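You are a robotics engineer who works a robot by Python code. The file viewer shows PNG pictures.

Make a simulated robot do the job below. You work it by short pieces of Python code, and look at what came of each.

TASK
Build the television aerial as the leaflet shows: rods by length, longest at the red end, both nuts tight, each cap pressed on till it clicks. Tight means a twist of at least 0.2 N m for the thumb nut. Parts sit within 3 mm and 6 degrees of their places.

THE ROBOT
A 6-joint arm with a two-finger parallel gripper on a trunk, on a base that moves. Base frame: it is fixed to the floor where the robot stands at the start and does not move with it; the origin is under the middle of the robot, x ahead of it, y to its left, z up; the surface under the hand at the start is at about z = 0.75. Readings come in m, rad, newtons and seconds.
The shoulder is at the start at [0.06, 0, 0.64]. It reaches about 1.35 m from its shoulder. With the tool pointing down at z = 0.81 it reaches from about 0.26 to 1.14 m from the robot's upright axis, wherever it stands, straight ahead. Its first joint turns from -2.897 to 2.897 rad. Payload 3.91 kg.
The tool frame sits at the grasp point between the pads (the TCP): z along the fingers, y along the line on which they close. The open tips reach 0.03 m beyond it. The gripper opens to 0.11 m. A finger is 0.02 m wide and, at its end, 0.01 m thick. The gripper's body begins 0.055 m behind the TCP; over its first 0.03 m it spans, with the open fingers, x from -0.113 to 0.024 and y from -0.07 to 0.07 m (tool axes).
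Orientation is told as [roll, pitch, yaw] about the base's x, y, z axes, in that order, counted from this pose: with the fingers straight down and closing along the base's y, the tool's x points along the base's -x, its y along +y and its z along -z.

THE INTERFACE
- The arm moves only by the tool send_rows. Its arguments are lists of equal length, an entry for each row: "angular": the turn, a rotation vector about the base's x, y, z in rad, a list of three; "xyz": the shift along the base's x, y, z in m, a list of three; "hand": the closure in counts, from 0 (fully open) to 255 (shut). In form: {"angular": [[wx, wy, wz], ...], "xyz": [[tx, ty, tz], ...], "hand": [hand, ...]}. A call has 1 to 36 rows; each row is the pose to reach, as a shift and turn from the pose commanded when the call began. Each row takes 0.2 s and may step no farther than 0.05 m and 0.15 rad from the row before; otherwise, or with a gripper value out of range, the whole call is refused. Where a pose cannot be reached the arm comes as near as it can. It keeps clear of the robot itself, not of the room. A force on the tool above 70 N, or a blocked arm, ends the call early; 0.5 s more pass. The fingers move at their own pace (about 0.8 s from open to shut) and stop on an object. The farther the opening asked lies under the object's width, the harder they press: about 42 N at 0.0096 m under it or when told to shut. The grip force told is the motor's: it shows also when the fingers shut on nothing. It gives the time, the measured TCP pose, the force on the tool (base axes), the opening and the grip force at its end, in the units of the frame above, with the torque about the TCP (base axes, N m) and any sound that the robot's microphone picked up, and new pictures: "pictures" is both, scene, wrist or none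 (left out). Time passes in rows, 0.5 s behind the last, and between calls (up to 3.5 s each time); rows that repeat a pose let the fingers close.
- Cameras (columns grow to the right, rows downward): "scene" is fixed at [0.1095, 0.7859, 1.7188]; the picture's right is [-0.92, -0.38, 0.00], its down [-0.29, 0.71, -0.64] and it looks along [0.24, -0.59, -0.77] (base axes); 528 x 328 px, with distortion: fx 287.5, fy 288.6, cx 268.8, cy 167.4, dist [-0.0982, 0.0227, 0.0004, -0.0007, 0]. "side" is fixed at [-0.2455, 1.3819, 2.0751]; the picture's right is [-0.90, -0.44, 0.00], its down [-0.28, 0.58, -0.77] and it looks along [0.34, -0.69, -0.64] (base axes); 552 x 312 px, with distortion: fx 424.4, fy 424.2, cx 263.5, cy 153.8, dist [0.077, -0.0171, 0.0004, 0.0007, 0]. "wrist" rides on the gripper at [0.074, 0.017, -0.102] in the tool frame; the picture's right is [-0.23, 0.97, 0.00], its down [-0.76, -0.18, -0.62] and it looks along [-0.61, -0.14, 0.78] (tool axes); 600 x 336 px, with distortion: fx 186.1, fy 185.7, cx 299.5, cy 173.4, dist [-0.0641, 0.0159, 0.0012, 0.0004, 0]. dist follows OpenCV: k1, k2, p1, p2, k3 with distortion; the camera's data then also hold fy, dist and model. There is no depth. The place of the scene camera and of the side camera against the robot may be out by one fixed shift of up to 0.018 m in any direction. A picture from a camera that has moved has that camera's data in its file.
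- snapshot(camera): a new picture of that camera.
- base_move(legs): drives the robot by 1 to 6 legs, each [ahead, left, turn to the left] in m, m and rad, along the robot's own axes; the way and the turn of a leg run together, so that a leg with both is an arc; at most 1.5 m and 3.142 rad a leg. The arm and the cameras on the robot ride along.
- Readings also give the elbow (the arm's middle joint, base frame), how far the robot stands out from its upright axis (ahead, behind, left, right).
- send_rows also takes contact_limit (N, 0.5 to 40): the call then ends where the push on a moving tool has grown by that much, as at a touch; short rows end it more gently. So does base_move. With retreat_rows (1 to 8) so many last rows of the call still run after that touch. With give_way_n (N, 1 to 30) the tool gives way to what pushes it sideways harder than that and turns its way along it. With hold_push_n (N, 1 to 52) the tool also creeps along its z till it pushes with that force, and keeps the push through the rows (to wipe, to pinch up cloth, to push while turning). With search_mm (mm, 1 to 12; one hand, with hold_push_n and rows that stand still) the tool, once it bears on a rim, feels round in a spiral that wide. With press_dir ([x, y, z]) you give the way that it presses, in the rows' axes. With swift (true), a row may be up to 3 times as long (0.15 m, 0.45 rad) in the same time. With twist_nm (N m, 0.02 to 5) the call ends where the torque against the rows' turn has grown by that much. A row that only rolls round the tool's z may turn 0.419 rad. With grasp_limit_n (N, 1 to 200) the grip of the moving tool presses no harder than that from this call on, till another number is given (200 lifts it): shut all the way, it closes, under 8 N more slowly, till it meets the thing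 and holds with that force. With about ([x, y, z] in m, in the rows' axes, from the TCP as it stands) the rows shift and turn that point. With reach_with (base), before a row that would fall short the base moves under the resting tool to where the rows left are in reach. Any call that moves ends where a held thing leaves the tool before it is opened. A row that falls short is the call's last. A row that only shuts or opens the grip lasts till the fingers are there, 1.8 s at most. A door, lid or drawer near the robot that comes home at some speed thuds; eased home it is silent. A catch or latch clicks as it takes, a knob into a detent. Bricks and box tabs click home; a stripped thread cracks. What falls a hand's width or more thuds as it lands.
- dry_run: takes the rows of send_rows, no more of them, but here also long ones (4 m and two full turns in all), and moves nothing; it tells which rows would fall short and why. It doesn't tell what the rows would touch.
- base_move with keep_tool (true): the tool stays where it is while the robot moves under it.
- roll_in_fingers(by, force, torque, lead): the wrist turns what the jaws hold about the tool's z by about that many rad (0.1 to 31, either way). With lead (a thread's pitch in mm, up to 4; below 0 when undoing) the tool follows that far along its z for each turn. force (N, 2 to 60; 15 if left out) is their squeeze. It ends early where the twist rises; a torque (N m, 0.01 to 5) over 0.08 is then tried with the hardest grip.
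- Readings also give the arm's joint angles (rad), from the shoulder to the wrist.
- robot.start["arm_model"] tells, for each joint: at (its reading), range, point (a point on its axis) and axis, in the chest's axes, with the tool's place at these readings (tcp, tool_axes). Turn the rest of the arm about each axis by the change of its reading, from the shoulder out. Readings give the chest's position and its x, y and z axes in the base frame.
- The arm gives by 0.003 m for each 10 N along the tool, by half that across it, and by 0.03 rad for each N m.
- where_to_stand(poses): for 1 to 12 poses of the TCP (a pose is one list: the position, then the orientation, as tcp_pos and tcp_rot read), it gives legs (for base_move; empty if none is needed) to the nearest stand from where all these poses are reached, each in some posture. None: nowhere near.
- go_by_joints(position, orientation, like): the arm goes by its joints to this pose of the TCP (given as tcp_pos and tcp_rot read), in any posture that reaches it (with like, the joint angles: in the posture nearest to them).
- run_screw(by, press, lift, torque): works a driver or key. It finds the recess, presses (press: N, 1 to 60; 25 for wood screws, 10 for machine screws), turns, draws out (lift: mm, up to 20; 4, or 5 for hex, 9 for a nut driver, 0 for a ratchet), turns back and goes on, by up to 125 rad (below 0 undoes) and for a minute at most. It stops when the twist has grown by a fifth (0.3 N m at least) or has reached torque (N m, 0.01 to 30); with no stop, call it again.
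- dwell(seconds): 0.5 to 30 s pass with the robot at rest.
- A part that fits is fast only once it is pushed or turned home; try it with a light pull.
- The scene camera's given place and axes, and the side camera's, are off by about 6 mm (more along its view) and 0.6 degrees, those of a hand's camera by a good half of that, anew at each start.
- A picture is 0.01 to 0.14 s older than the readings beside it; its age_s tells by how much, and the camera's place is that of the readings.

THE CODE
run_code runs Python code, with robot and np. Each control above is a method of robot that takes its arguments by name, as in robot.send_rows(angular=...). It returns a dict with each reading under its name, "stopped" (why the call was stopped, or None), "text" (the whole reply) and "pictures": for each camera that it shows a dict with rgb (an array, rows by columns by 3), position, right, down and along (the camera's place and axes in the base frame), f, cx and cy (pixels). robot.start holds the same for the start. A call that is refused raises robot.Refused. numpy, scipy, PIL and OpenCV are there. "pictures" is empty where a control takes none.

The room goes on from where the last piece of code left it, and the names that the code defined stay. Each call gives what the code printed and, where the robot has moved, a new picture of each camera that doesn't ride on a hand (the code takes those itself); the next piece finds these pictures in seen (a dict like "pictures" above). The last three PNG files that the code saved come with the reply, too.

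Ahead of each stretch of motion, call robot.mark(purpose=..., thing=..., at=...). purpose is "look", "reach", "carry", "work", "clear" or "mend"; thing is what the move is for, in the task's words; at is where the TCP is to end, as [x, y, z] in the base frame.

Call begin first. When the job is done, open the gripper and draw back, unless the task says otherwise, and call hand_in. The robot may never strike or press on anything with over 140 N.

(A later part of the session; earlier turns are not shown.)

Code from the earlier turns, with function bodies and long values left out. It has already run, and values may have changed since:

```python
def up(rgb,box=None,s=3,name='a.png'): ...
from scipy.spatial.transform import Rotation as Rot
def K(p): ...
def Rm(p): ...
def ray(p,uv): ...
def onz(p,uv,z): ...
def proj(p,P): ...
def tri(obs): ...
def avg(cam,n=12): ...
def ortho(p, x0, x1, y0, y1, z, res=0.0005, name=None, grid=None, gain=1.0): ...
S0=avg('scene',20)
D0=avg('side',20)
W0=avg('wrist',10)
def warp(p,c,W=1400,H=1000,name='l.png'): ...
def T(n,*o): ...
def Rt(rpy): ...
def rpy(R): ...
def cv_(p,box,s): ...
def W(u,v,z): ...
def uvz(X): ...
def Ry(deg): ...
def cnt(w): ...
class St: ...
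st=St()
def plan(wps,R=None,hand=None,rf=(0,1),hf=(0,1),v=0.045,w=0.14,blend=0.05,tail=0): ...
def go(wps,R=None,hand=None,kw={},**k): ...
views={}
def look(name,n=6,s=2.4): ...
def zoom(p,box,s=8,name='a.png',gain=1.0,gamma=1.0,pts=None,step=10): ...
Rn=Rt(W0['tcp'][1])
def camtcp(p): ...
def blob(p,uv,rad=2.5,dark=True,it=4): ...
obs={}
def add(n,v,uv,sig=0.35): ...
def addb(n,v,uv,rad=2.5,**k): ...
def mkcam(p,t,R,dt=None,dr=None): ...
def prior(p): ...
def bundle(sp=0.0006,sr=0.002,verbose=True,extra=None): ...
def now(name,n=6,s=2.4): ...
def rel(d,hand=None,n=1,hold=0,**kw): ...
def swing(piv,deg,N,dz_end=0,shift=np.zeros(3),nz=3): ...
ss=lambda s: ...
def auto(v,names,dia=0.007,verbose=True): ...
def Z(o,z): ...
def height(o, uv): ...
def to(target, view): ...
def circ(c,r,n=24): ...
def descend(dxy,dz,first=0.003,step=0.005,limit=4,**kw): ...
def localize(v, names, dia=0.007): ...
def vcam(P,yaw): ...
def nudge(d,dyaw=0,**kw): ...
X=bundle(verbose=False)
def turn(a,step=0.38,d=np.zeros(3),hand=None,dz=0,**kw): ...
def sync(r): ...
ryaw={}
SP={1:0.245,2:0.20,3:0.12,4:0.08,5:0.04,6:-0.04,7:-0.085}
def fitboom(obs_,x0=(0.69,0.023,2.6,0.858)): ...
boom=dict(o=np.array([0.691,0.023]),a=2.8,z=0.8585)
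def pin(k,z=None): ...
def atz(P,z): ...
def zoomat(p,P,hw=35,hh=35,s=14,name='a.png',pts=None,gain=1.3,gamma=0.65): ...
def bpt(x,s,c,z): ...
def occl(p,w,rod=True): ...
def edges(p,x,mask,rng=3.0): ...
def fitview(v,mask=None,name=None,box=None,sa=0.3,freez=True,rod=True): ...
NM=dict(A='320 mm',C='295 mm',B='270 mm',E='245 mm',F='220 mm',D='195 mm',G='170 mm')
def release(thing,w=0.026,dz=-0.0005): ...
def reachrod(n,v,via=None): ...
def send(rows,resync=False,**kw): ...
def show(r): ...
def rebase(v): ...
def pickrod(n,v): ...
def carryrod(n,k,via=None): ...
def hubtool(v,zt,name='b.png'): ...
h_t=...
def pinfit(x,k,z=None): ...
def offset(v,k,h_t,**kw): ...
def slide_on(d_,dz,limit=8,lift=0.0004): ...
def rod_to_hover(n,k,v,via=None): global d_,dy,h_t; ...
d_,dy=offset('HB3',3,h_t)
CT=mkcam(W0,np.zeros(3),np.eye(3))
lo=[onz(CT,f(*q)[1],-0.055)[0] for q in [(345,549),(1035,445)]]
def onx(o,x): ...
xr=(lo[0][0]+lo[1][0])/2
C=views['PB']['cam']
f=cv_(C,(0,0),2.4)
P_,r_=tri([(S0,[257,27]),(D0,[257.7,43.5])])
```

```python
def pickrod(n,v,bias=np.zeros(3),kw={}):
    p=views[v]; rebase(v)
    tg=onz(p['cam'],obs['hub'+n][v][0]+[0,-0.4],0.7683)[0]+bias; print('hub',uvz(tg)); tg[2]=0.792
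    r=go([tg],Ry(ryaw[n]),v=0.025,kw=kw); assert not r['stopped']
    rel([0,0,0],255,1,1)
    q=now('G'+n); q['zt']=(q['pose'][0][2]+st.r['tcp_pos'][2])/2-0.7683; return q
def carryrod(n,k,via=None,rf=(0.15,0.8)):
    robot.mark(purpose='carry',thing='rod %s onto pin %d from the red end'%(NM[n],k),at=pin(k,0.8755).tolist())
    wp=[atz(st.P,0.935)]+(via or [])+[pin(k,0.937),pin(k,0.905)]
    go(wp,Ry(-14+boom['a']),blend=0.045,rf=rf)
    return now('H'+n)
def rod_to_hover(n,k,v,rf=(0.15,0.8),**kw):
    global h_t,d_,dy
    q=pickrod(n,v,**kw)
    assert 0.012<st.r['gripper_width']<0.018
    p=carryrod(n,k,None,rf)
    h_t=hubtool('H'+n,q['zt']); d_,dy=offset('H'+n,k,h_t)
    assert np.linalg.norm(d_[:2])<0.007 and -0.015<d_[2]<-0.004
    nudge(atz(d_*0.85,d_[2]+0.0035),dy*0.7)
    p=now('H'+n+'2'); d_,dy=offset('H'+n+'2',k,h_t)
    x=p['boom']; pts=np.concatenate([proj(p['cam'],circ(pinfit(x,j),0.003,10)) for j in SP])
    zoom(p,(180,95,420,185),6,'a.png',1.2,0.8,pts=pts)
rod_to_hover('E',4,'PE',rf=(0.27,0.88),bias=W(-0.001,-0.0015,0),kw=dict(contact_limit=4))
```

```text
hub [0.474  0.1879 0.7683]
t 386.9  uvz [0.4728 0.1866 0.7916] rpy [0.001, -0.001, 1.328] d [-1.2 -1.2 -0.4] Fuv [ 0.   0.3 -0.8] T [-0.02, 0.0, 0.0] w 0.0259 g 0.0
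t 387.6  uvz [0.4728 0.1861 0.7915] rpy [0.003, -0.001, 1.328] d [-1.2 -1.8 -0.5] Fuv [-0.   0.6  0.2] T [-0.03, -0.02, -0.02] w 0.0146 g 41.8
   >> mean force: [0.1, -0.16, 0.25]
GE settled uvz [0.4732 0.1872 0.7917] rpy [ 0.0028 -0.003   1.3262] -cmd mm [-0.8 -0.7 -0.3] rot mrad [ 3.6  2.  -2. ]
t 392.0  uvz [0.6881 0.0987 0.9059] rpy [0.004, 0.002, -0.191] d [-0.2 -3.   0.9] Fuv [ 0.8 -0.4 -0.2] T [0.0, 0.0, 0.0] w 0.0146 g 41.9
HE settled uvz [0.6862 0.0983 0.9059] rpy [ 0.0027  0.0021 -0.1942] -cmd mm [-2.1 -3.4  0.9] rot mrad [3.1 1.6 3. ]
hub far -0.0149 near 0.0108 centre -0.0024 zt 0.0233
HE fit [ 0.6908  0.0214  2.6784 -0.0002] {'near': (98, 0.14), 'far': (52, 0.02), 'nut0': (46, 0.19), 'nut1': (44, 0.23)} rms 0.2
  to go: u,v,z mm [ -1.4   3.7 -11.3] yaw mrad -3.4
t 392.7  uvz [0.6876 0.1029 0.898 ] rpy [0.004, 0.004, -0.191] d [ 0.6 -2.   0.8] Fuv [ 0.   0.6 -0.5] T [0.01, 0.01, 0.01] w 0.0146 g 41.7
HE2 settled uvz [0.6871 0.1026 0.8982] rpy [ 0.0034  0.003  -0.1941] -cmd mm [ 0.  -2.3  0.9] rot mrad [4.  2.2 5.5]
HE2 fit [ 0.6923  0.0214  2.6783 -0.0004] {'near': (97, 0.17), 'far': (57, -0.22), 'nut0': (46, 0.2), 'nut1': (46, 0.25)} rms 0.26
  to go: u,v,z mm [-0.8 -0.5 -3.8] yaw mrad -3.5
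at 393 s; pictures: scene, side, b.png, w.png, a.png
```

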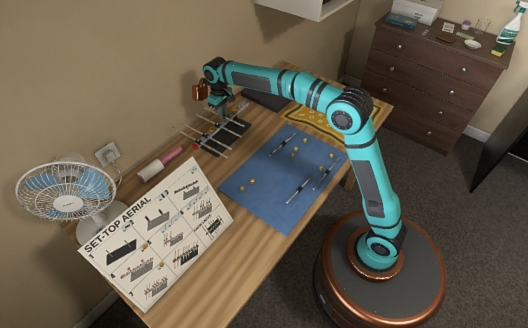

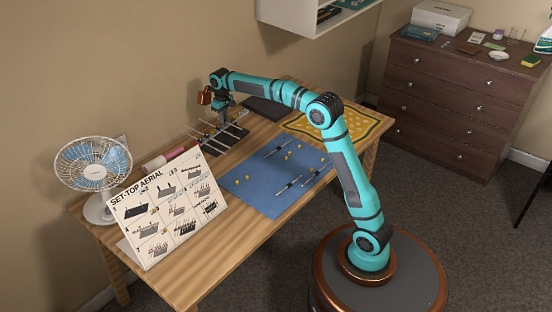

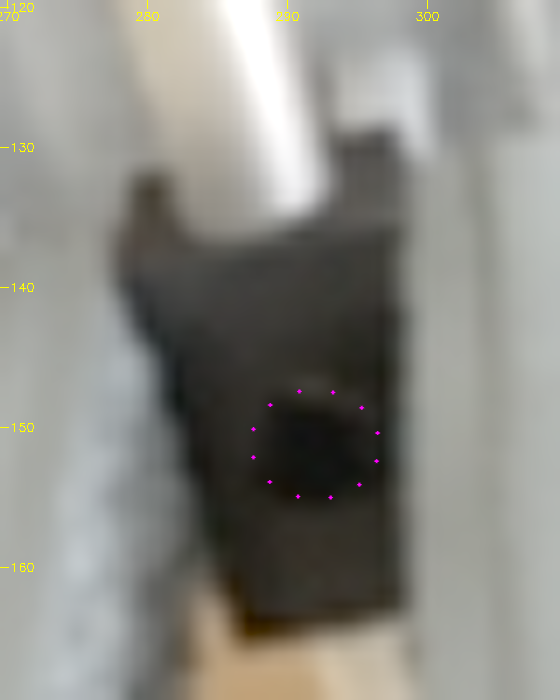

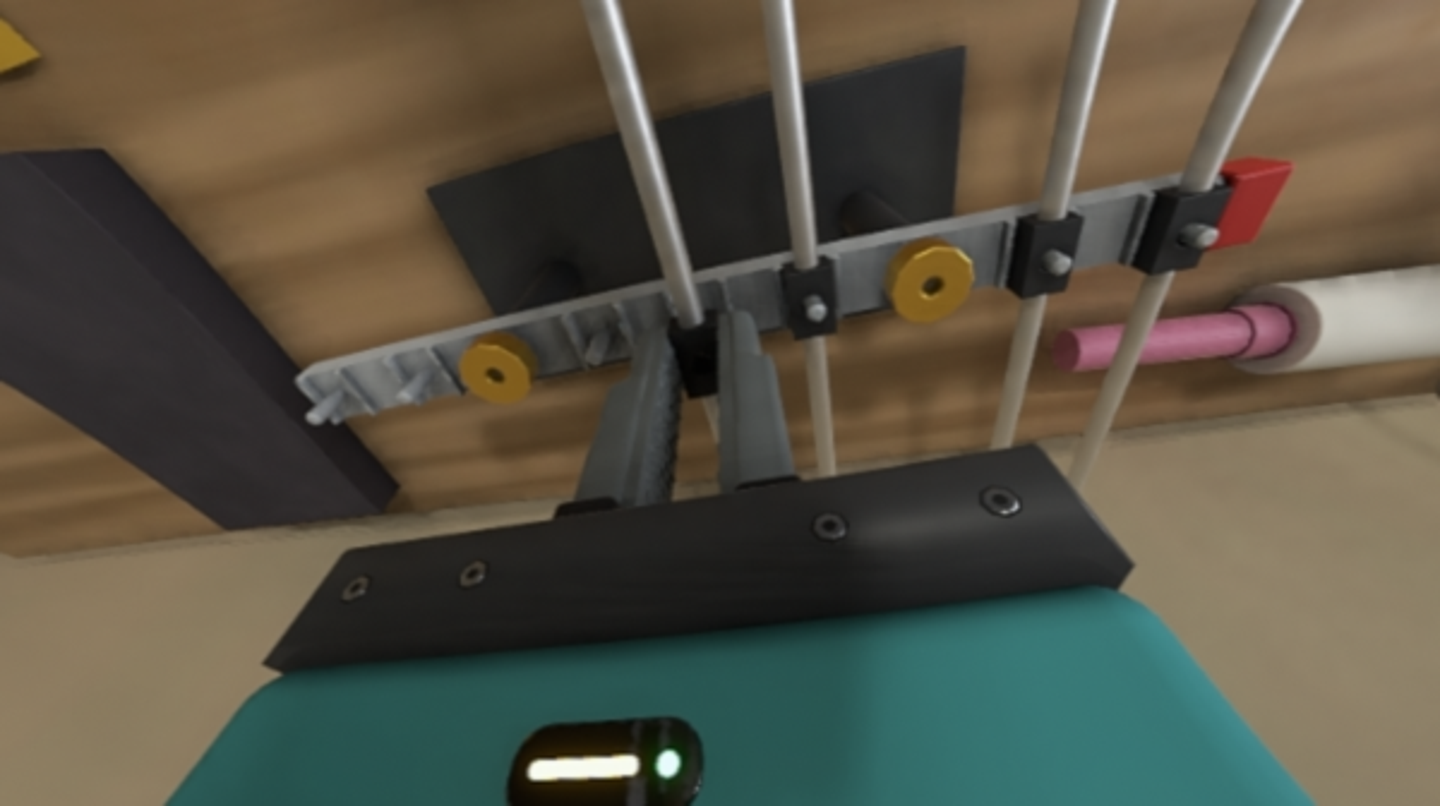

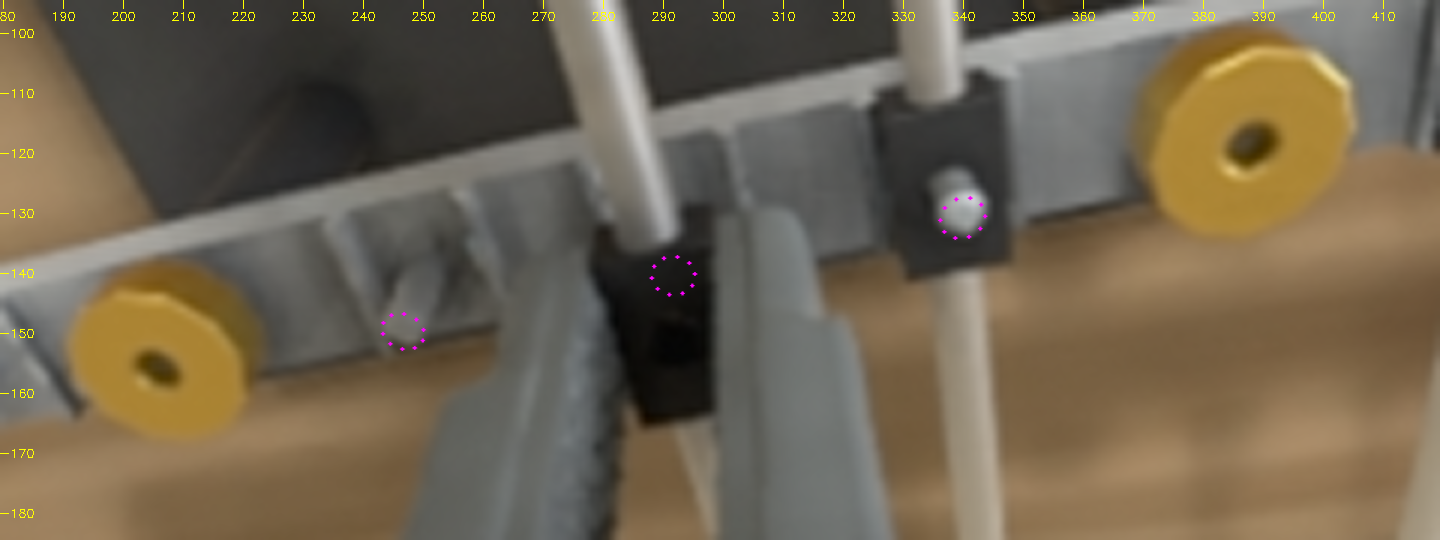

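```python
def seat(n,k,dxy):
    global d_,dy
    r=descend(dxy,-d_[2]+0.0235,first=0.002,step=0.003,limit=8)
    p=now('H'+n+'3'); d_,dy=offset('H'+n+'3',k,h_t); return d_[2]>0.0172
if seat('E',4,W(-0.0008,0,0)):
    up(views['HE3']['rgb'],None,2.4,'a.png')
    release('rod 245 mm')
    p=reachrod('F','PF'); localize('PF',['hubF','hubD'])
```

```text
t 394.4 STOP uvz [0.686  0.1059 0.8945] rpy [0.003, 0.004, -0.191] d [-0.3  1.  24.5] Fuv [-0.7 -0.2  3.2] T [-0.02, 0.02, 0.01] w 0.0146 g 41.8
   >> stopped in row 6: the force on the tool changed by as much as was asked; the commanded pose now lies on the row's line, as far along as the 
HE3 settled uvz [0.686  0.1039 0.8947] rpy [ 0.002   0.0015 -0.1933] -cmd mm [ 0.  -1.9  0.2] rot mrad [2.3 1.1 6.3]
HE3 fit [0.6918 0.0209 2.7442 0.0003] {'near': (98, 0.26), 'far': (58, -0.12), 'nut0': (46, 0.22), 'nut1': (46, 0.35)} rms 0.28
  to go: u,v,z mm [-0.3 -2.3  0.4] yaw mrad -3.1
at 394 s; pictures: scene, side, w.png
```

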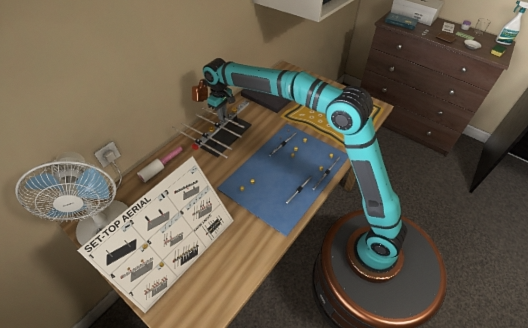

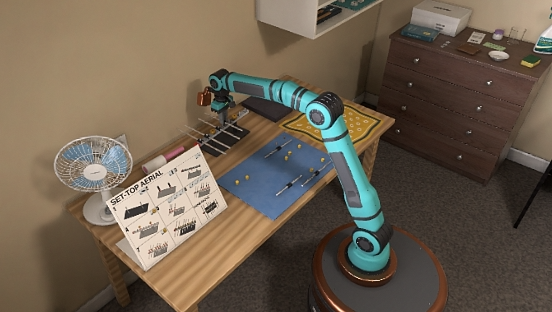

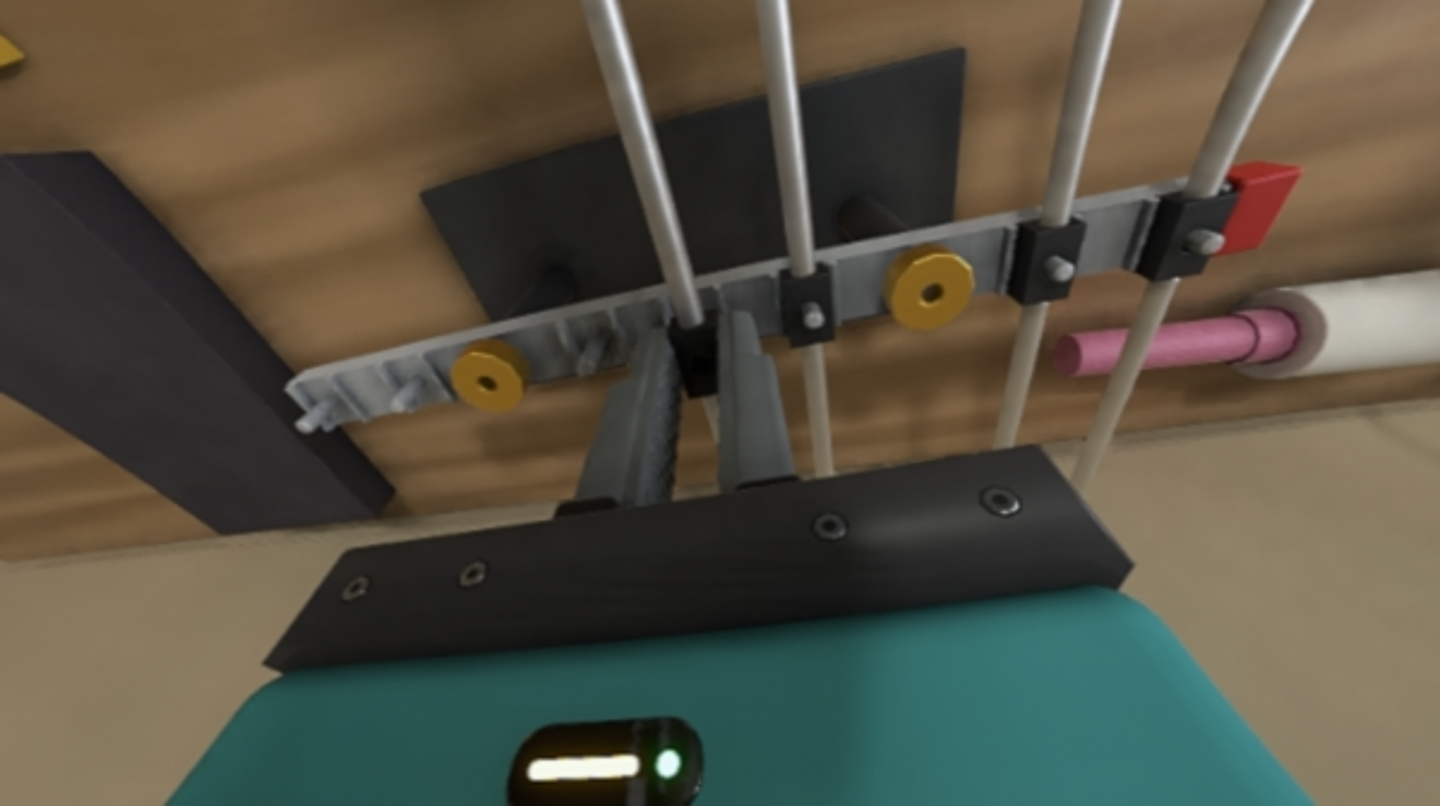

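```python
boom.update(o=np.array([0.692,0.0214]),a=2.7)
def send(rows,resync=False,**kw):
    r=robot.send_rows(**rows,**kw)
    st.P=st.P+np.array(rows['xyz'][-1]); st.R=Rot.from_rotvec(rows['angular'][-1]).as_matrix()@st.R; st.hand=rows['hand'][-1]
    st.r=r; show(r)
    if r['stopped'] or resync: st.P[2]=r['tcp_pos'][2]     # the sideways command stays on the row's line
    st.log.append((st.P.copy(),st.R.copy(),r)); return r
st.P=W(0.6862,0.1044,st.P[2])
def offset(v,k,h_t,**kw):
    global dcmd
    x=fitview(v,**kw); t,R=views[v]['pose']; Pn=pinfit(x,k); H=t+R@h_t
    dy=np.radians(x[2]-14)-rpy(R)[2]; d_=Pn-H
    x0=np.r_[boom['o'],boom['a'],0]; tgt=pinfit(x0,k)-R@h_t; dcmd=atz(tgt-st.P,0)
    print('  to go: u,v,z mm',np.round(uvz(d_)*1e3,1),'yaw mrad',round(dy*1e3,1),'| command to go',np.round(uvz(dcmd)[:2]*1e3,1)); return d_,dy
r=slide_on(W(-0.0002,-0.0022,0),0.023)
p=now('HE4'); d_,dy=offset('HE4',4,h_t)
```

```text
t 397.4 STOP uvz [0.6865 0.1028 0.8771] rpy [0.003, 0.004, -0.191] d [0.5 0.6 5.6] Fuv [-3.1 -0.7  2.6] T [-0.04, 0.05, 0.03] w 0.0146 g 42.3
   >> stopped in row 10: the force on the tool changed by as much as was asked; the commanded pose now lies on the row's line, as far along as the
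HE4 settled uvz [0.6876 0.1035 0.8762] rpy [ 0.0025  0.002  -0.1937] -cmd mm [ 1.6  1.3 -0.9] rot mrad [2.8 1.5 5.9]
HE4 fit [0.6935 0.0225 2.7249 0.0003] {'near': (93, 0.39), 'far': (45, 0.14), 'nut0': (45, 0.09), 'nut1': (44, 0.25)} rms 0.39
  to go: u,v,z mm [-0.2 -0.3 19. ] yaw mrad -3.1 | command to go [-0.1 -0.1]
at 397 s; pictures: scene, side, w.png
```

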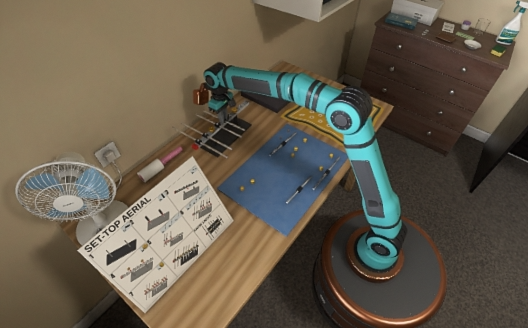

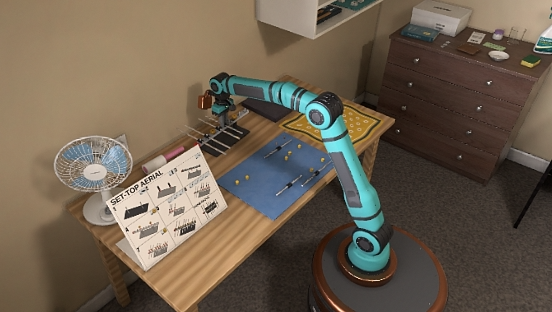

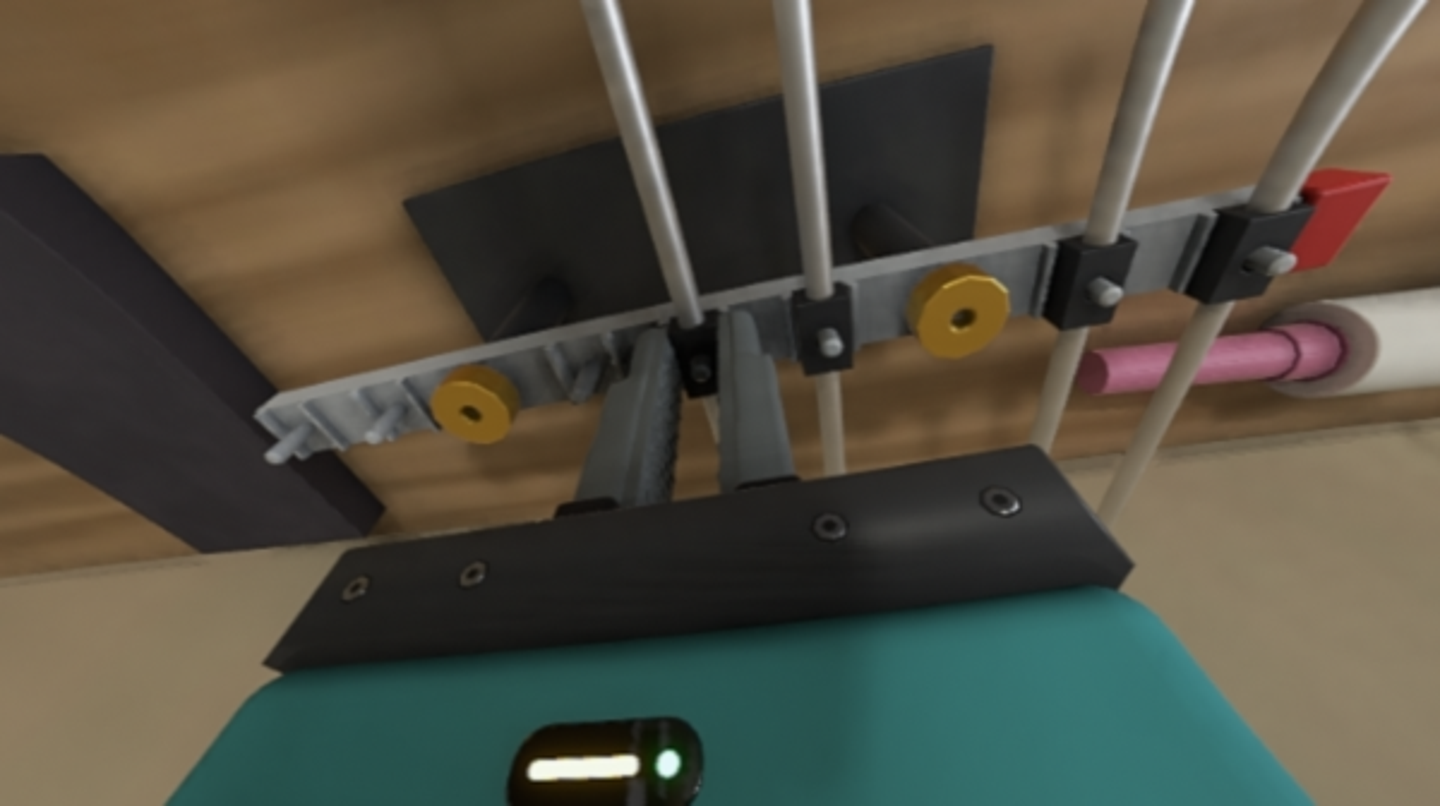

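```python
def pickrod(n,v,bias=np.zeros(3),kw={}):
    p=views[v]
    tg=onz(p['cam'],obs['hub'+n][v][0]+[0,-0.4],0.7683)[0]+bias; print('hub',uvz(tg)); tg[2]=0.792
    r=go([st.P+(tg-p['pose'][0])*[0.7,0.7,1]],Ry(ryaw[n]),v=0.025,kw=kw); assert not r['stopped']
    rel([0,0,0],255,1,1)
    q=now('G'+n); q['zt']=(q['pose'][0][2]+st.r['tcp_pos'][2])/2-0.7683; return q
release('rod 245 mm')
p=reachrod('F','PF'); localize('PF',['hubF','hubD'])
```

```text
t 398.1  uvz [0.6858 0.1024 0.8758] rpy [0.003, 0.006, -0.191] d [-0.2  0.2 -0.8] Fuv [ 0.1  0.4 -0.4] T [-0.02, -0.03, -0.02] w 0.0258 g 0.0
t 402.7  uvz [0.1815 0.0175 0.8231] rpy [0.0, 0.003, 1.32] d [-0.7 -2.8 -1.9] Fuv [0.1 1.4 0.6] T [-0.01, 0.03, 0.02] w 0.0258 g 0.1
PF settled uvz [0.1823 0.017  0.8236] rpy [-0.0023  0.0019  1.3188] -cmd mm [ 0.  -3.4 -1.4] rot mrad [-2.4 -1.7  2.2]
loc PF [0.1808 0.0176 0.8235] [-1.3  0.9 -0.1  0.4  0.9 -0.9] res [ 0.3  0.2 -0.  -0.2]
at 403 s; pictures: scene, side, w.png
```

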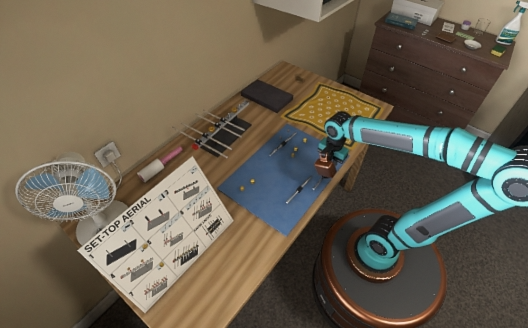

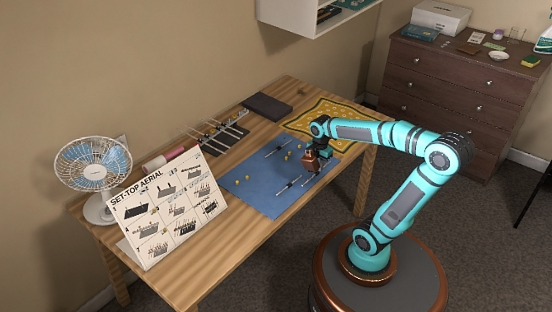

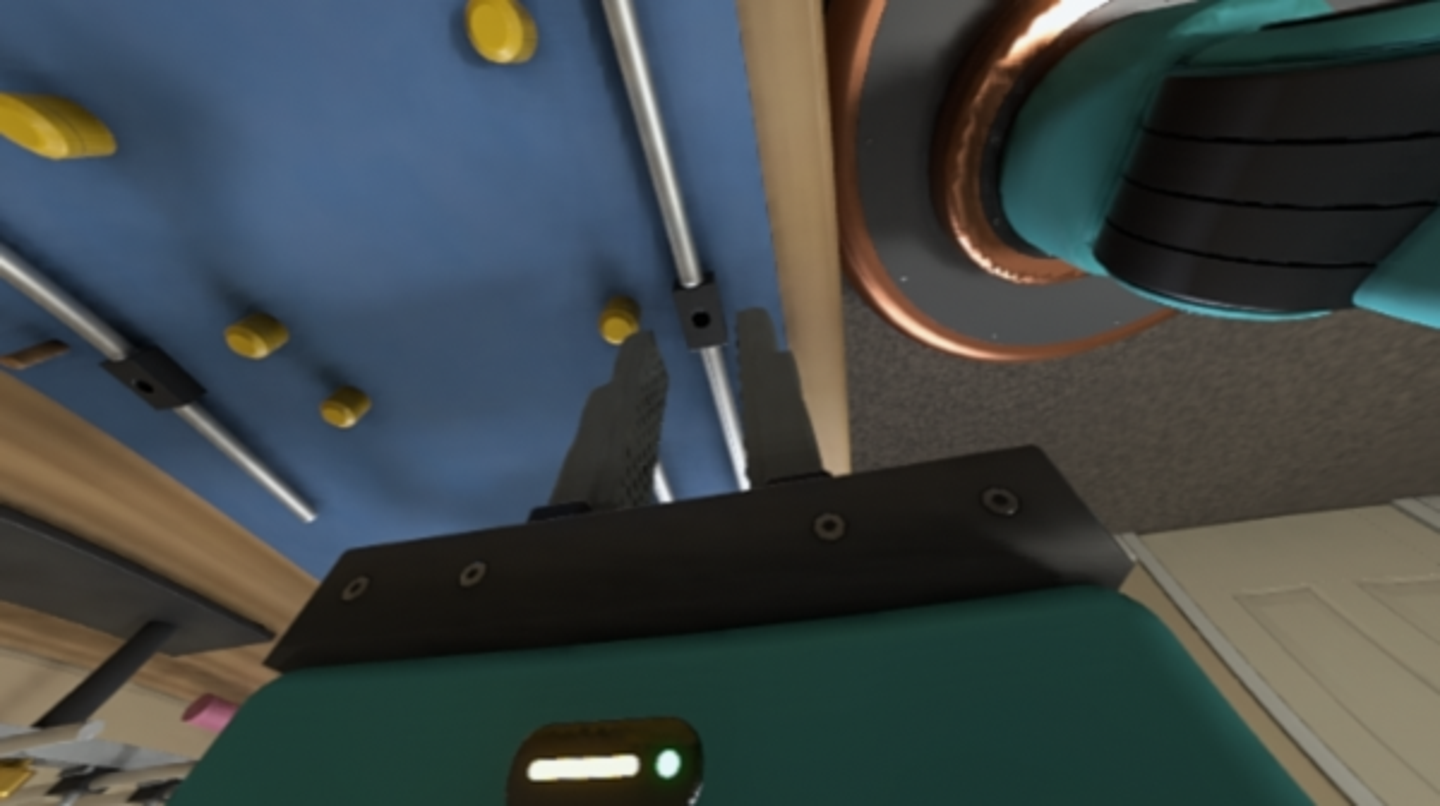

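```python
def rod_to_hover(n,k,v,rf=(0.15,0.8),**kw):
    global h_t,d_,dy
    q=pickrod(n,v,**kw)
    assert 0.012<st.r['gripper_width']<0.018
    p=carryrod(n,k,None,rf)
    h_t=hubtool('H'+n,q['zt']); d_,dy=offset('H'+n,k,h_t)
    assert np.linalg.norm(d_[:2])<0.007 and -0.015<d_[2]<-0.004
    nudge(atz((d_+dcmd)/2,d_[2]+0.0035),dy*0.7)
    p=now('H'+n+'2'); d_,dy=offset('H'+n+'2',k,h_t)
    x=p['boom']; pts=np.concatenate([proj(p['cam'],circ(pinfit(x,j),0.003,10)) for j in SP])
    zoom(p,(180,95,420,185),6,'a.png',1.2,0.8,pts=pts)
rod_to_hover('F',5,'PF',bias=W(-0.0022,0,0),kw=dict(contact_limit=4))
```

```text
hub [0.18   0.0194 0.7683]
t 404.5  uvz [0.182  0.0212 0.7905] rpy [0.0, 0.003, 1.32] d [ 0.3 -0.5 -3. ] Fuv [0.2 0.1 0.2] T [-0.01, -0.01, 0.04] w 0.0258 g 0.1
t 405.2  uvz [0.1821 0.0208 0.7905] rpy [0.0, 0.003, 1.32] d [ 0.4 -0.9 -3. ] Fuv [ 0.3 -0.4  0.4] T [0.01, 0.01, -0.03] w 0.0147 g 42.0
   >> mean force: [0.07, 0.0, 0.1]
GF settled uvz [0.1822 0.0206 0.7921] rpy [-0.0005  0.0032  1.3179] -cmd mm [ 0.5 -1.2 -1.4] rot mrad [-3.2  0.4  1.3]
t 410.1  uvz [0.6921 0.0617 0.9023] rpy [0.002, 0.002, -0.195] d [ 2.   0.3 -2.7] Fuv [0.1 1.1 0. ] T [0.02, -0.01, 0.01] w 0.0147 g 42.0
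HF settled uvz [0.691  0.0616 0.9018] rpy [ 0.0006  0.0023 -0.1954] -cmd mm [ 0.9  0.3 -3.2] rot mrad [1.  2.1 1.8]
hub far -0.0102 near 0.0159 centre 0.0025 zt 0.023
HF fit [ 0.692   0.0233  2.6697 -0.0011] {'near': (94, 0.03), 'far': (55, -0.02), 'nut0': (31, -0.13), 'nut1': (42, 0.12)} rms 0.24
  to go: u,v,z mm [ 1.7  2.8 -8.3] yaw mrad -2.4 | command to go [2.6 1.1]
t 410.8  uvz [0.6928 0.0642 0.8983] rpy [0.0, 0.002, -0.195] d [ 0.6  0.9 -1.9] Fuv [ 0.1 -0.4 -0.5] T [-0.03, -0.01, 0.0] w 0.0147 g 42.3
HF2 settled uvz [0.6941 0.0636 0.9   ] rpy [-0.0001 -0.0002 -0.1957] -cmd mm [ 1.9  0.3 -0.2] rot mrad [-0.2 -0.2  3.2]
HF2 fit [0.6938 0.0219 2.6705 0.0012] {'near': (94, 0.23), 'far': (35, 0.28), 'nut0': (35, -0.04), 'nut1': (44, 0.21)} rms 0.25
  to go: u,v,z mm [ 0.3 -0.6 -4.3] yaw mrad -2.0 | command to go [ 0.3 -0.8]
at 411 s; pictures: scene, side, b.png, w.png, a.png
```

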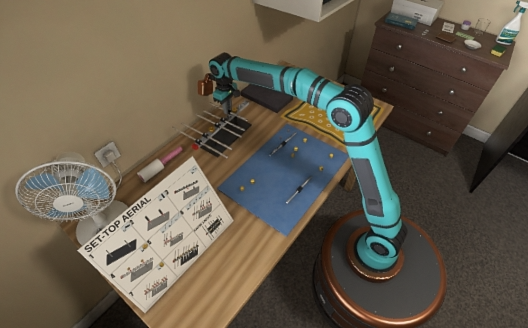

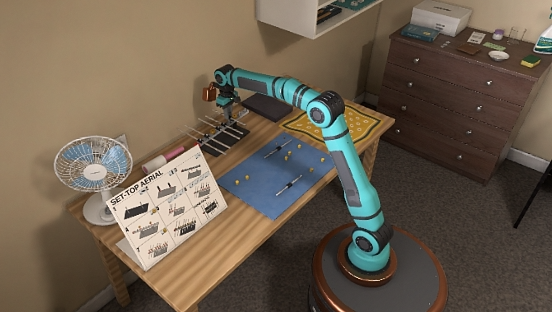

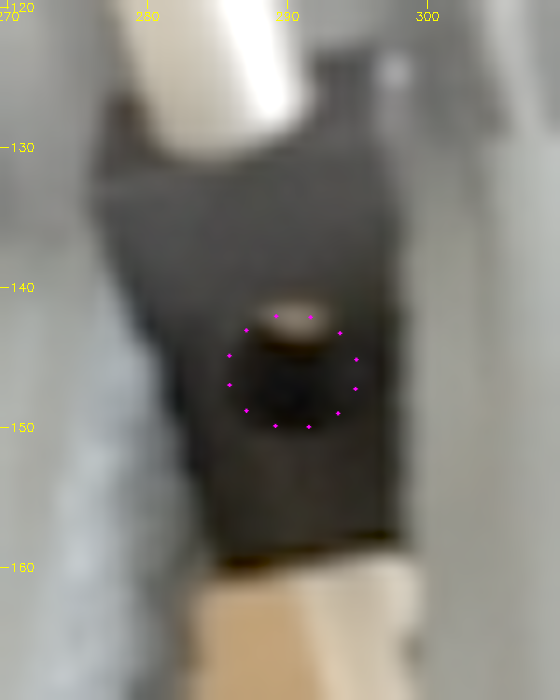

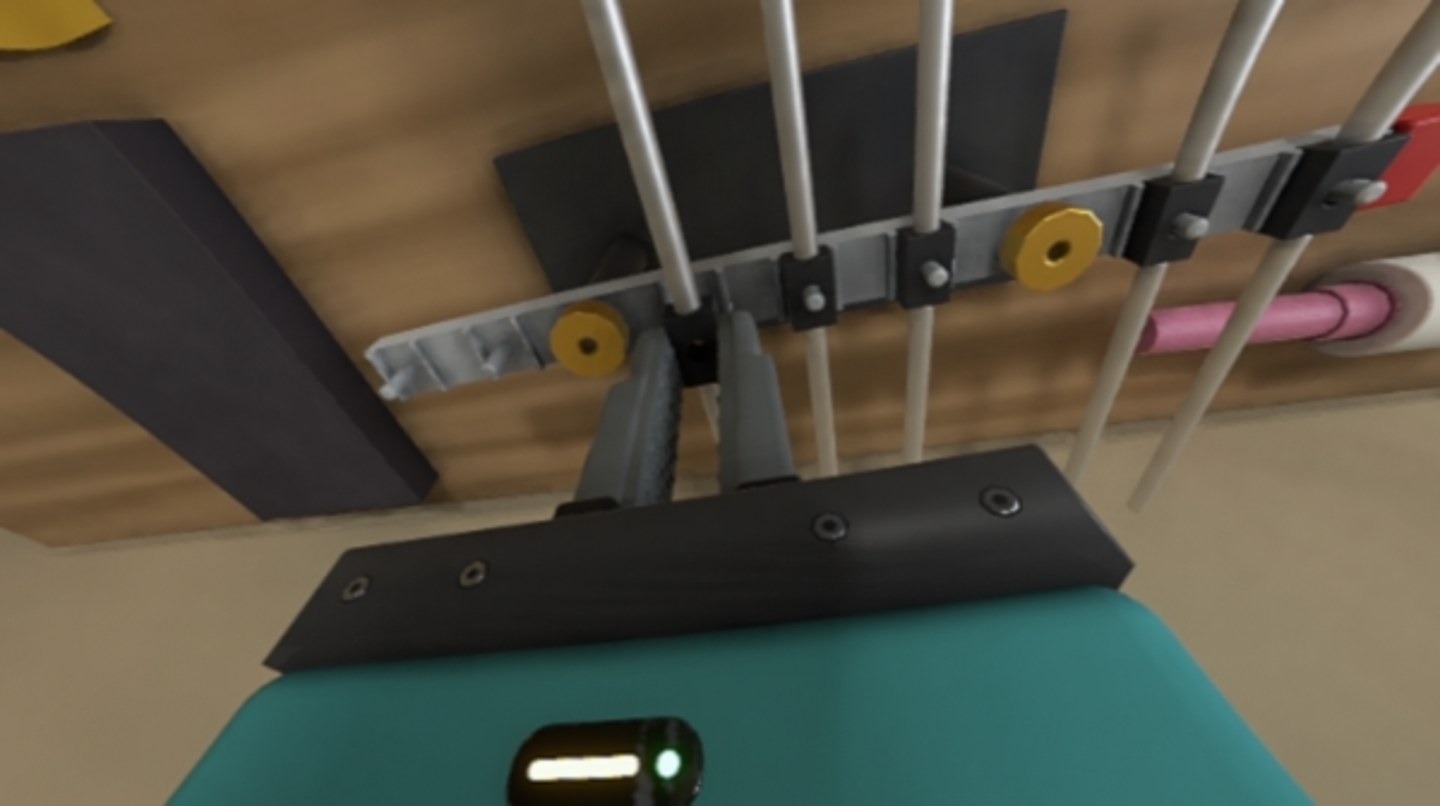

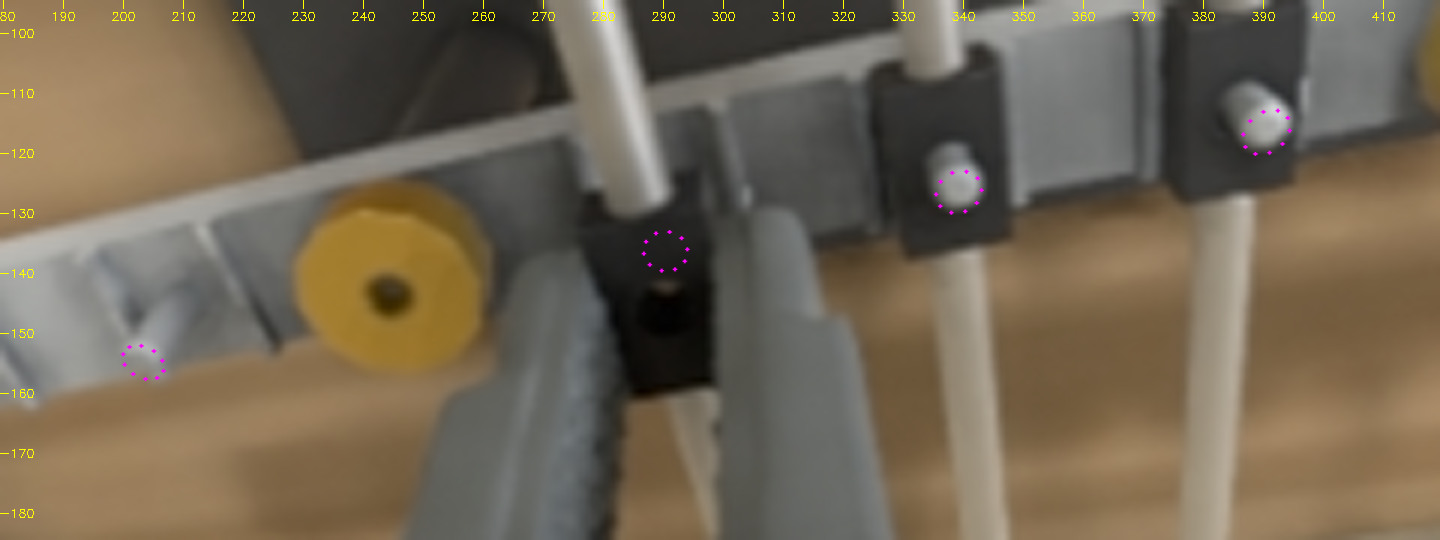

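```python
boom['dc']=-0.0005
if seat('F',5,W(-0.0002,-0.0007,0)):
    up(views['HF3']['rgb'],None,2.4,'a.png')
    release('rod 220 mm')
    p=reachrod('D','PD'); localize('PD',['hubD'])
```

```text
t 413.9 STOP uvz [0.6922 0.0625 0.8762] rpy [0.002, 0.001, -0.195] d [ 0.2 -0.1  3.8] Fuv [1.6 1.2 3.4] T [-0.01, -0.05, 0.0] w 0.0147 g 42.1
   >> stopped in row 11: the force on the tool changed by as much as was asked; the commanded pose now lies on the row's line, as far along as the
HF3 settled uvz [0.6917 0.0626 0.8763] rpy [ 0.0006 -0.0008 -0.1945] -cmd mm [-0.4  0.   0.1] rot mrad [ 0.4 -0.9  4.4]
HF3 fit [0.6922 0.022  2.722  0.0001] {'near': (92, 0.27), 'far': (45, 0.11), 'nut0': (32, -0.36), 'nut1': (42, 0.03)} rms 0.28
  to go: u,v,z mm [ 0.6  0.4 18.3] yaw mrad -2.3 | command to go [ 0.  -0.2]
t 414.4  uvz [0.692  0.0614 0.8761] rpy [0.002, 0.002, -0.195] d [-0.1 -1.2  0.4] Fuv [ 0.4 -0.   0.1] T [0.01, -0.02, -0.02] w 0.0256 g 0.0
t 418.0  uvz [ 0.4308 -0.0082  0.8235] rpy [0.004, -0.002, 1.253] d [ 1.   0.6 -1.5] Fuv [-0.2  0.1  0.2] T [0.01, 0.01, 0.02] w 0.0256 g 0.1
PD settled uvz [ 0.4292 -0.008   0.8237] rpy [ 0.0021 -0.0042  1.2522] -cmd mm [-0.6  0.8 -1.3] rot mrad [4.7 0.7 3.2]
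loc PD [ 0.4299 -0.0079  0.8239] [ 0.7 -0.1  0.2 -0.  -0.2  0. ] res [-0.1  0.1]
at 418 s; pictures: scene, side, a.png, w.png
```

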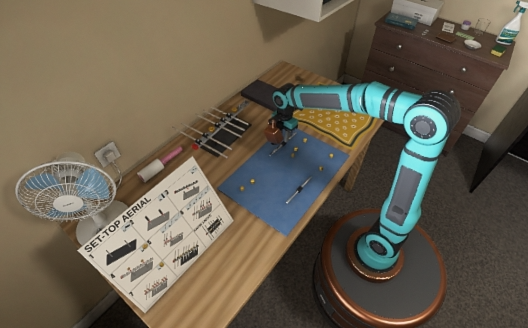

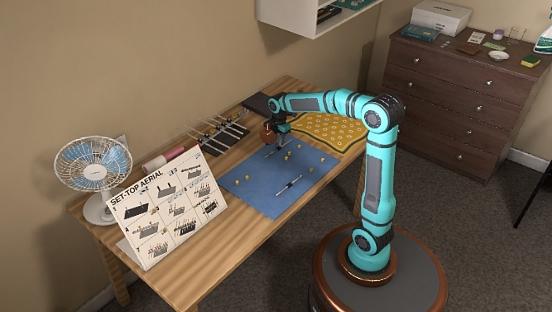

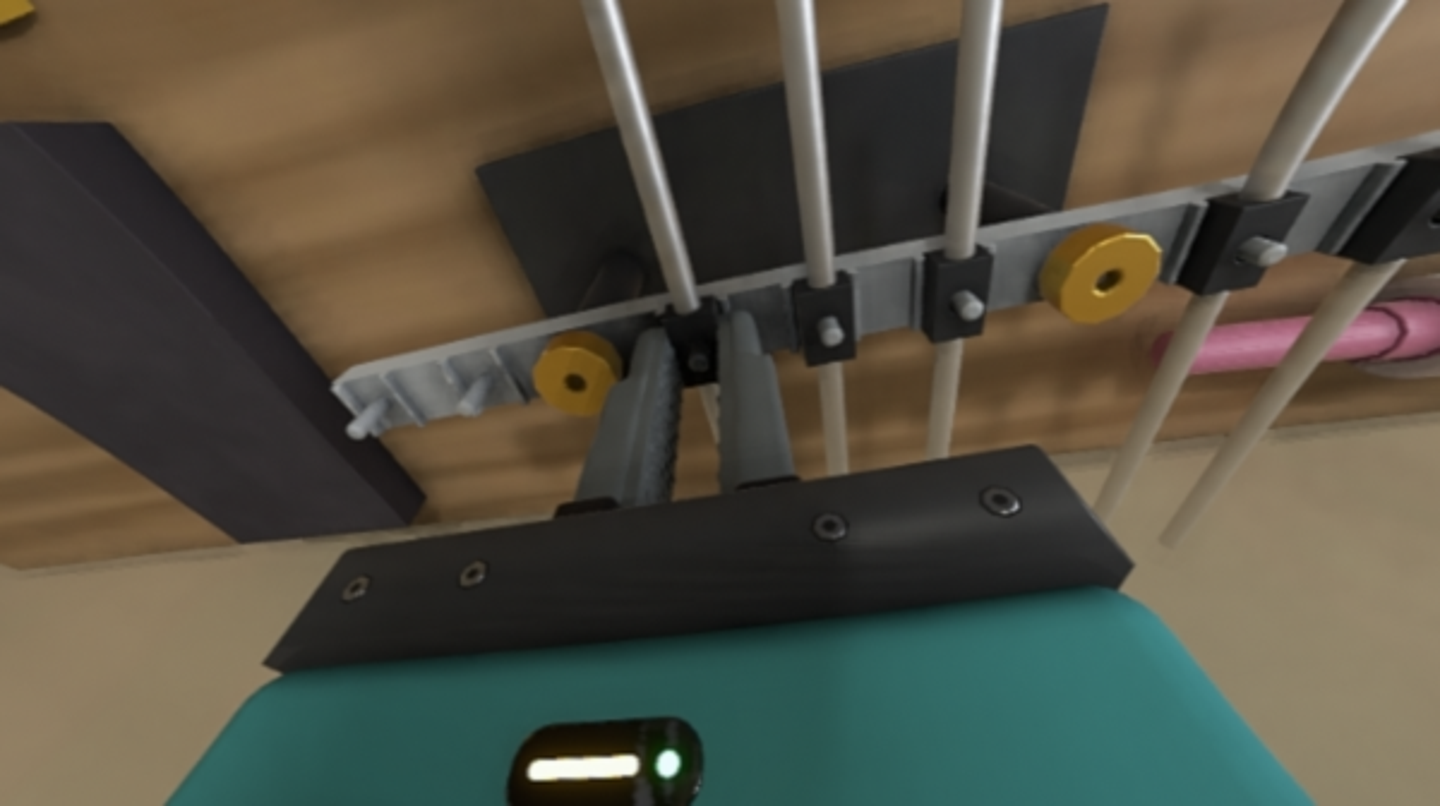

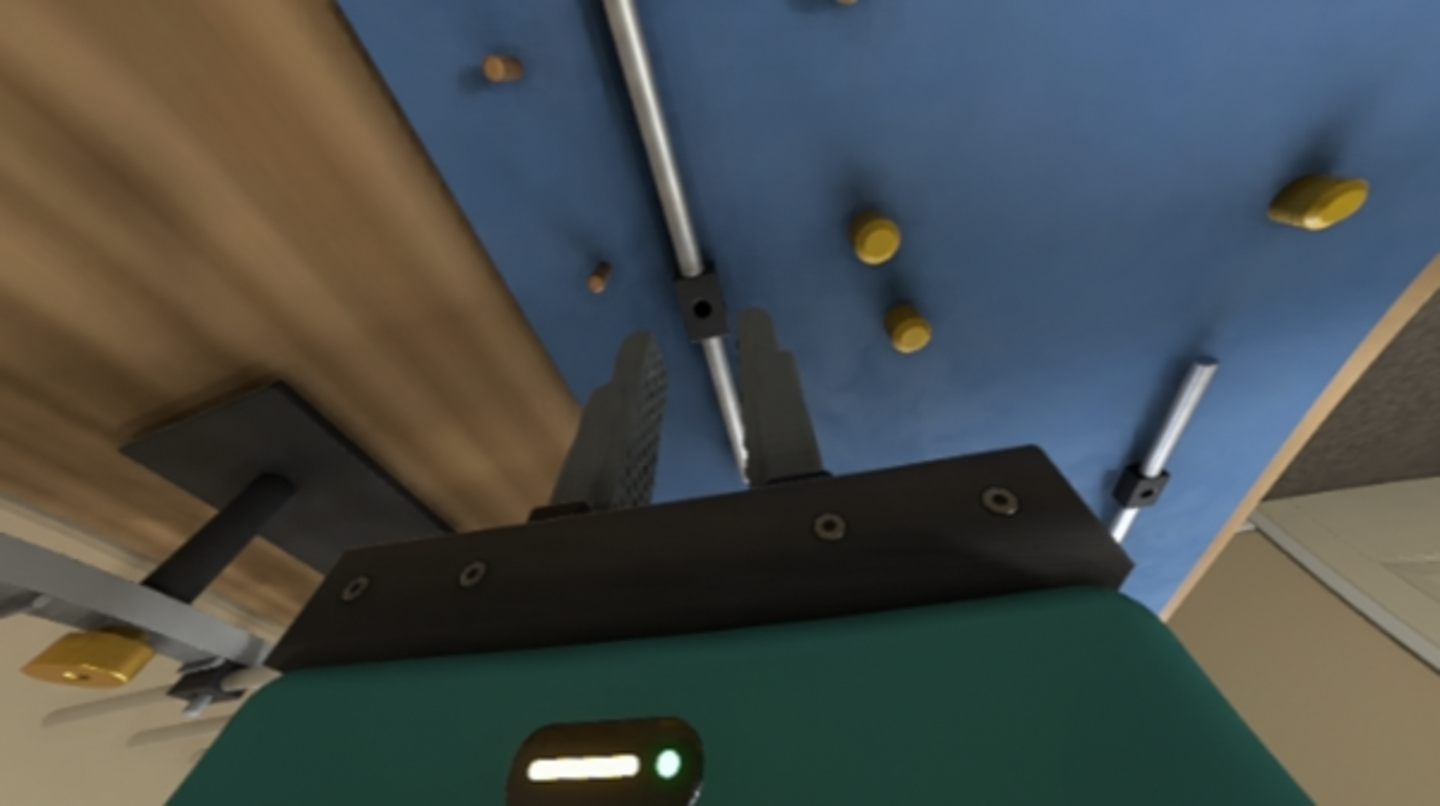

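```python
boom['dc']=-0.0003
rod_to_hover('D',6,'PD',rf=(0.2,0.85))
```

```text
hub [ 0.4295 -0.0094  0.7683]
t 419.2  uvz [ 0.43  -0.01   0.793] rpy [0.004, -0.002, 1.251] d [ 0.4 -0.1 -0.1] Fuv [ 0.3 -0.4 -0.1] T [0.01, -0.02, 0.01] w 0.0256 g 0.0
t 419.9  uvz [ 0.4304 -0.0096  0.7927] rpy [0.006, -0.002, 1.251] d [ 0.9  0.3 -0.4] Fuv [ 0.2 -0.3  0.6] T [0.01, -0.02, 0.02] w 0.0149 g 42.0
   >> mean force: [-0.1, -0.25, 0.08]
GD settled uvz [ 0.43   -0.0096  0.7912] rpy [ 0.0034 -0.0046  1.2502] -cmd mm [ 0.5  0.2 -1.8] rot mrad [5.5 1.7 1.3]
t 423.7  uvz [ 0.6932 -0.0181  0.9049] rpy [-0.001, -0.001, -0.196] d [-0.7  0.4 -0.1] Fuv [0.3 0.5 0.2] T [0.0, 0.02, -0.04] w 0.0149 g 42.0
HD settled uvz [ 0.6939 -0.0181  0.9035] rpy [-0.0016 -0.0013 -0.195 ] -cmd mm [-0.   0.5 -1.5] rot mrad [-1.8 -0.9  2.3]
hub far -0.0127 near 0.0132 centre -0.0001 zt 0.0237
HD fit [ 0.6934  0.0218  2.8344 -0.0003] {'near': (80, 0.14), 'far': (32, -1.19), 'nut0': (43, -0.1), 'nut1': (42, -0.05)} rms 0.41
  to go: u,v,z mm [ 1.   1.  -8.6] yaw mrad 0.1 | command to go [-0.4  1. ]
t 424.4  uvz [ 0.6942 -0.0174  0.8991] rpy [-0.001, -0.001, -0.195] d [ 0.1  0.2 -0.8] Fuv [-0.3 -0.8 -0.5] T [-0.02, 0.0, -0.05] w 0.0149 g 42.4
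HD2 settled uvz [ 0.6948 -0.0176  0.8995] rpy [-0.0026 -0.002  -0.1954] -cmd mm [ 0.7 -0.1 -0.4] rot mrad [-2.9 -1.4  1.8]
HD2 fit [ 0.6948  0.0214  2.7367 -0.0002] {'near': (83, 0.06), 'far': (33, -0.4), 'nut0': (46, -0.17), 'nut1': (45, -0.14)} rms 0.31
  to go: u,v,z mm [ 1.4  0.2 -4.5] yaw mrad -1.2 | command to go [-0.8  0.1]
at 424 s; pictures: scene, side, b.png, w.png, a.png
```

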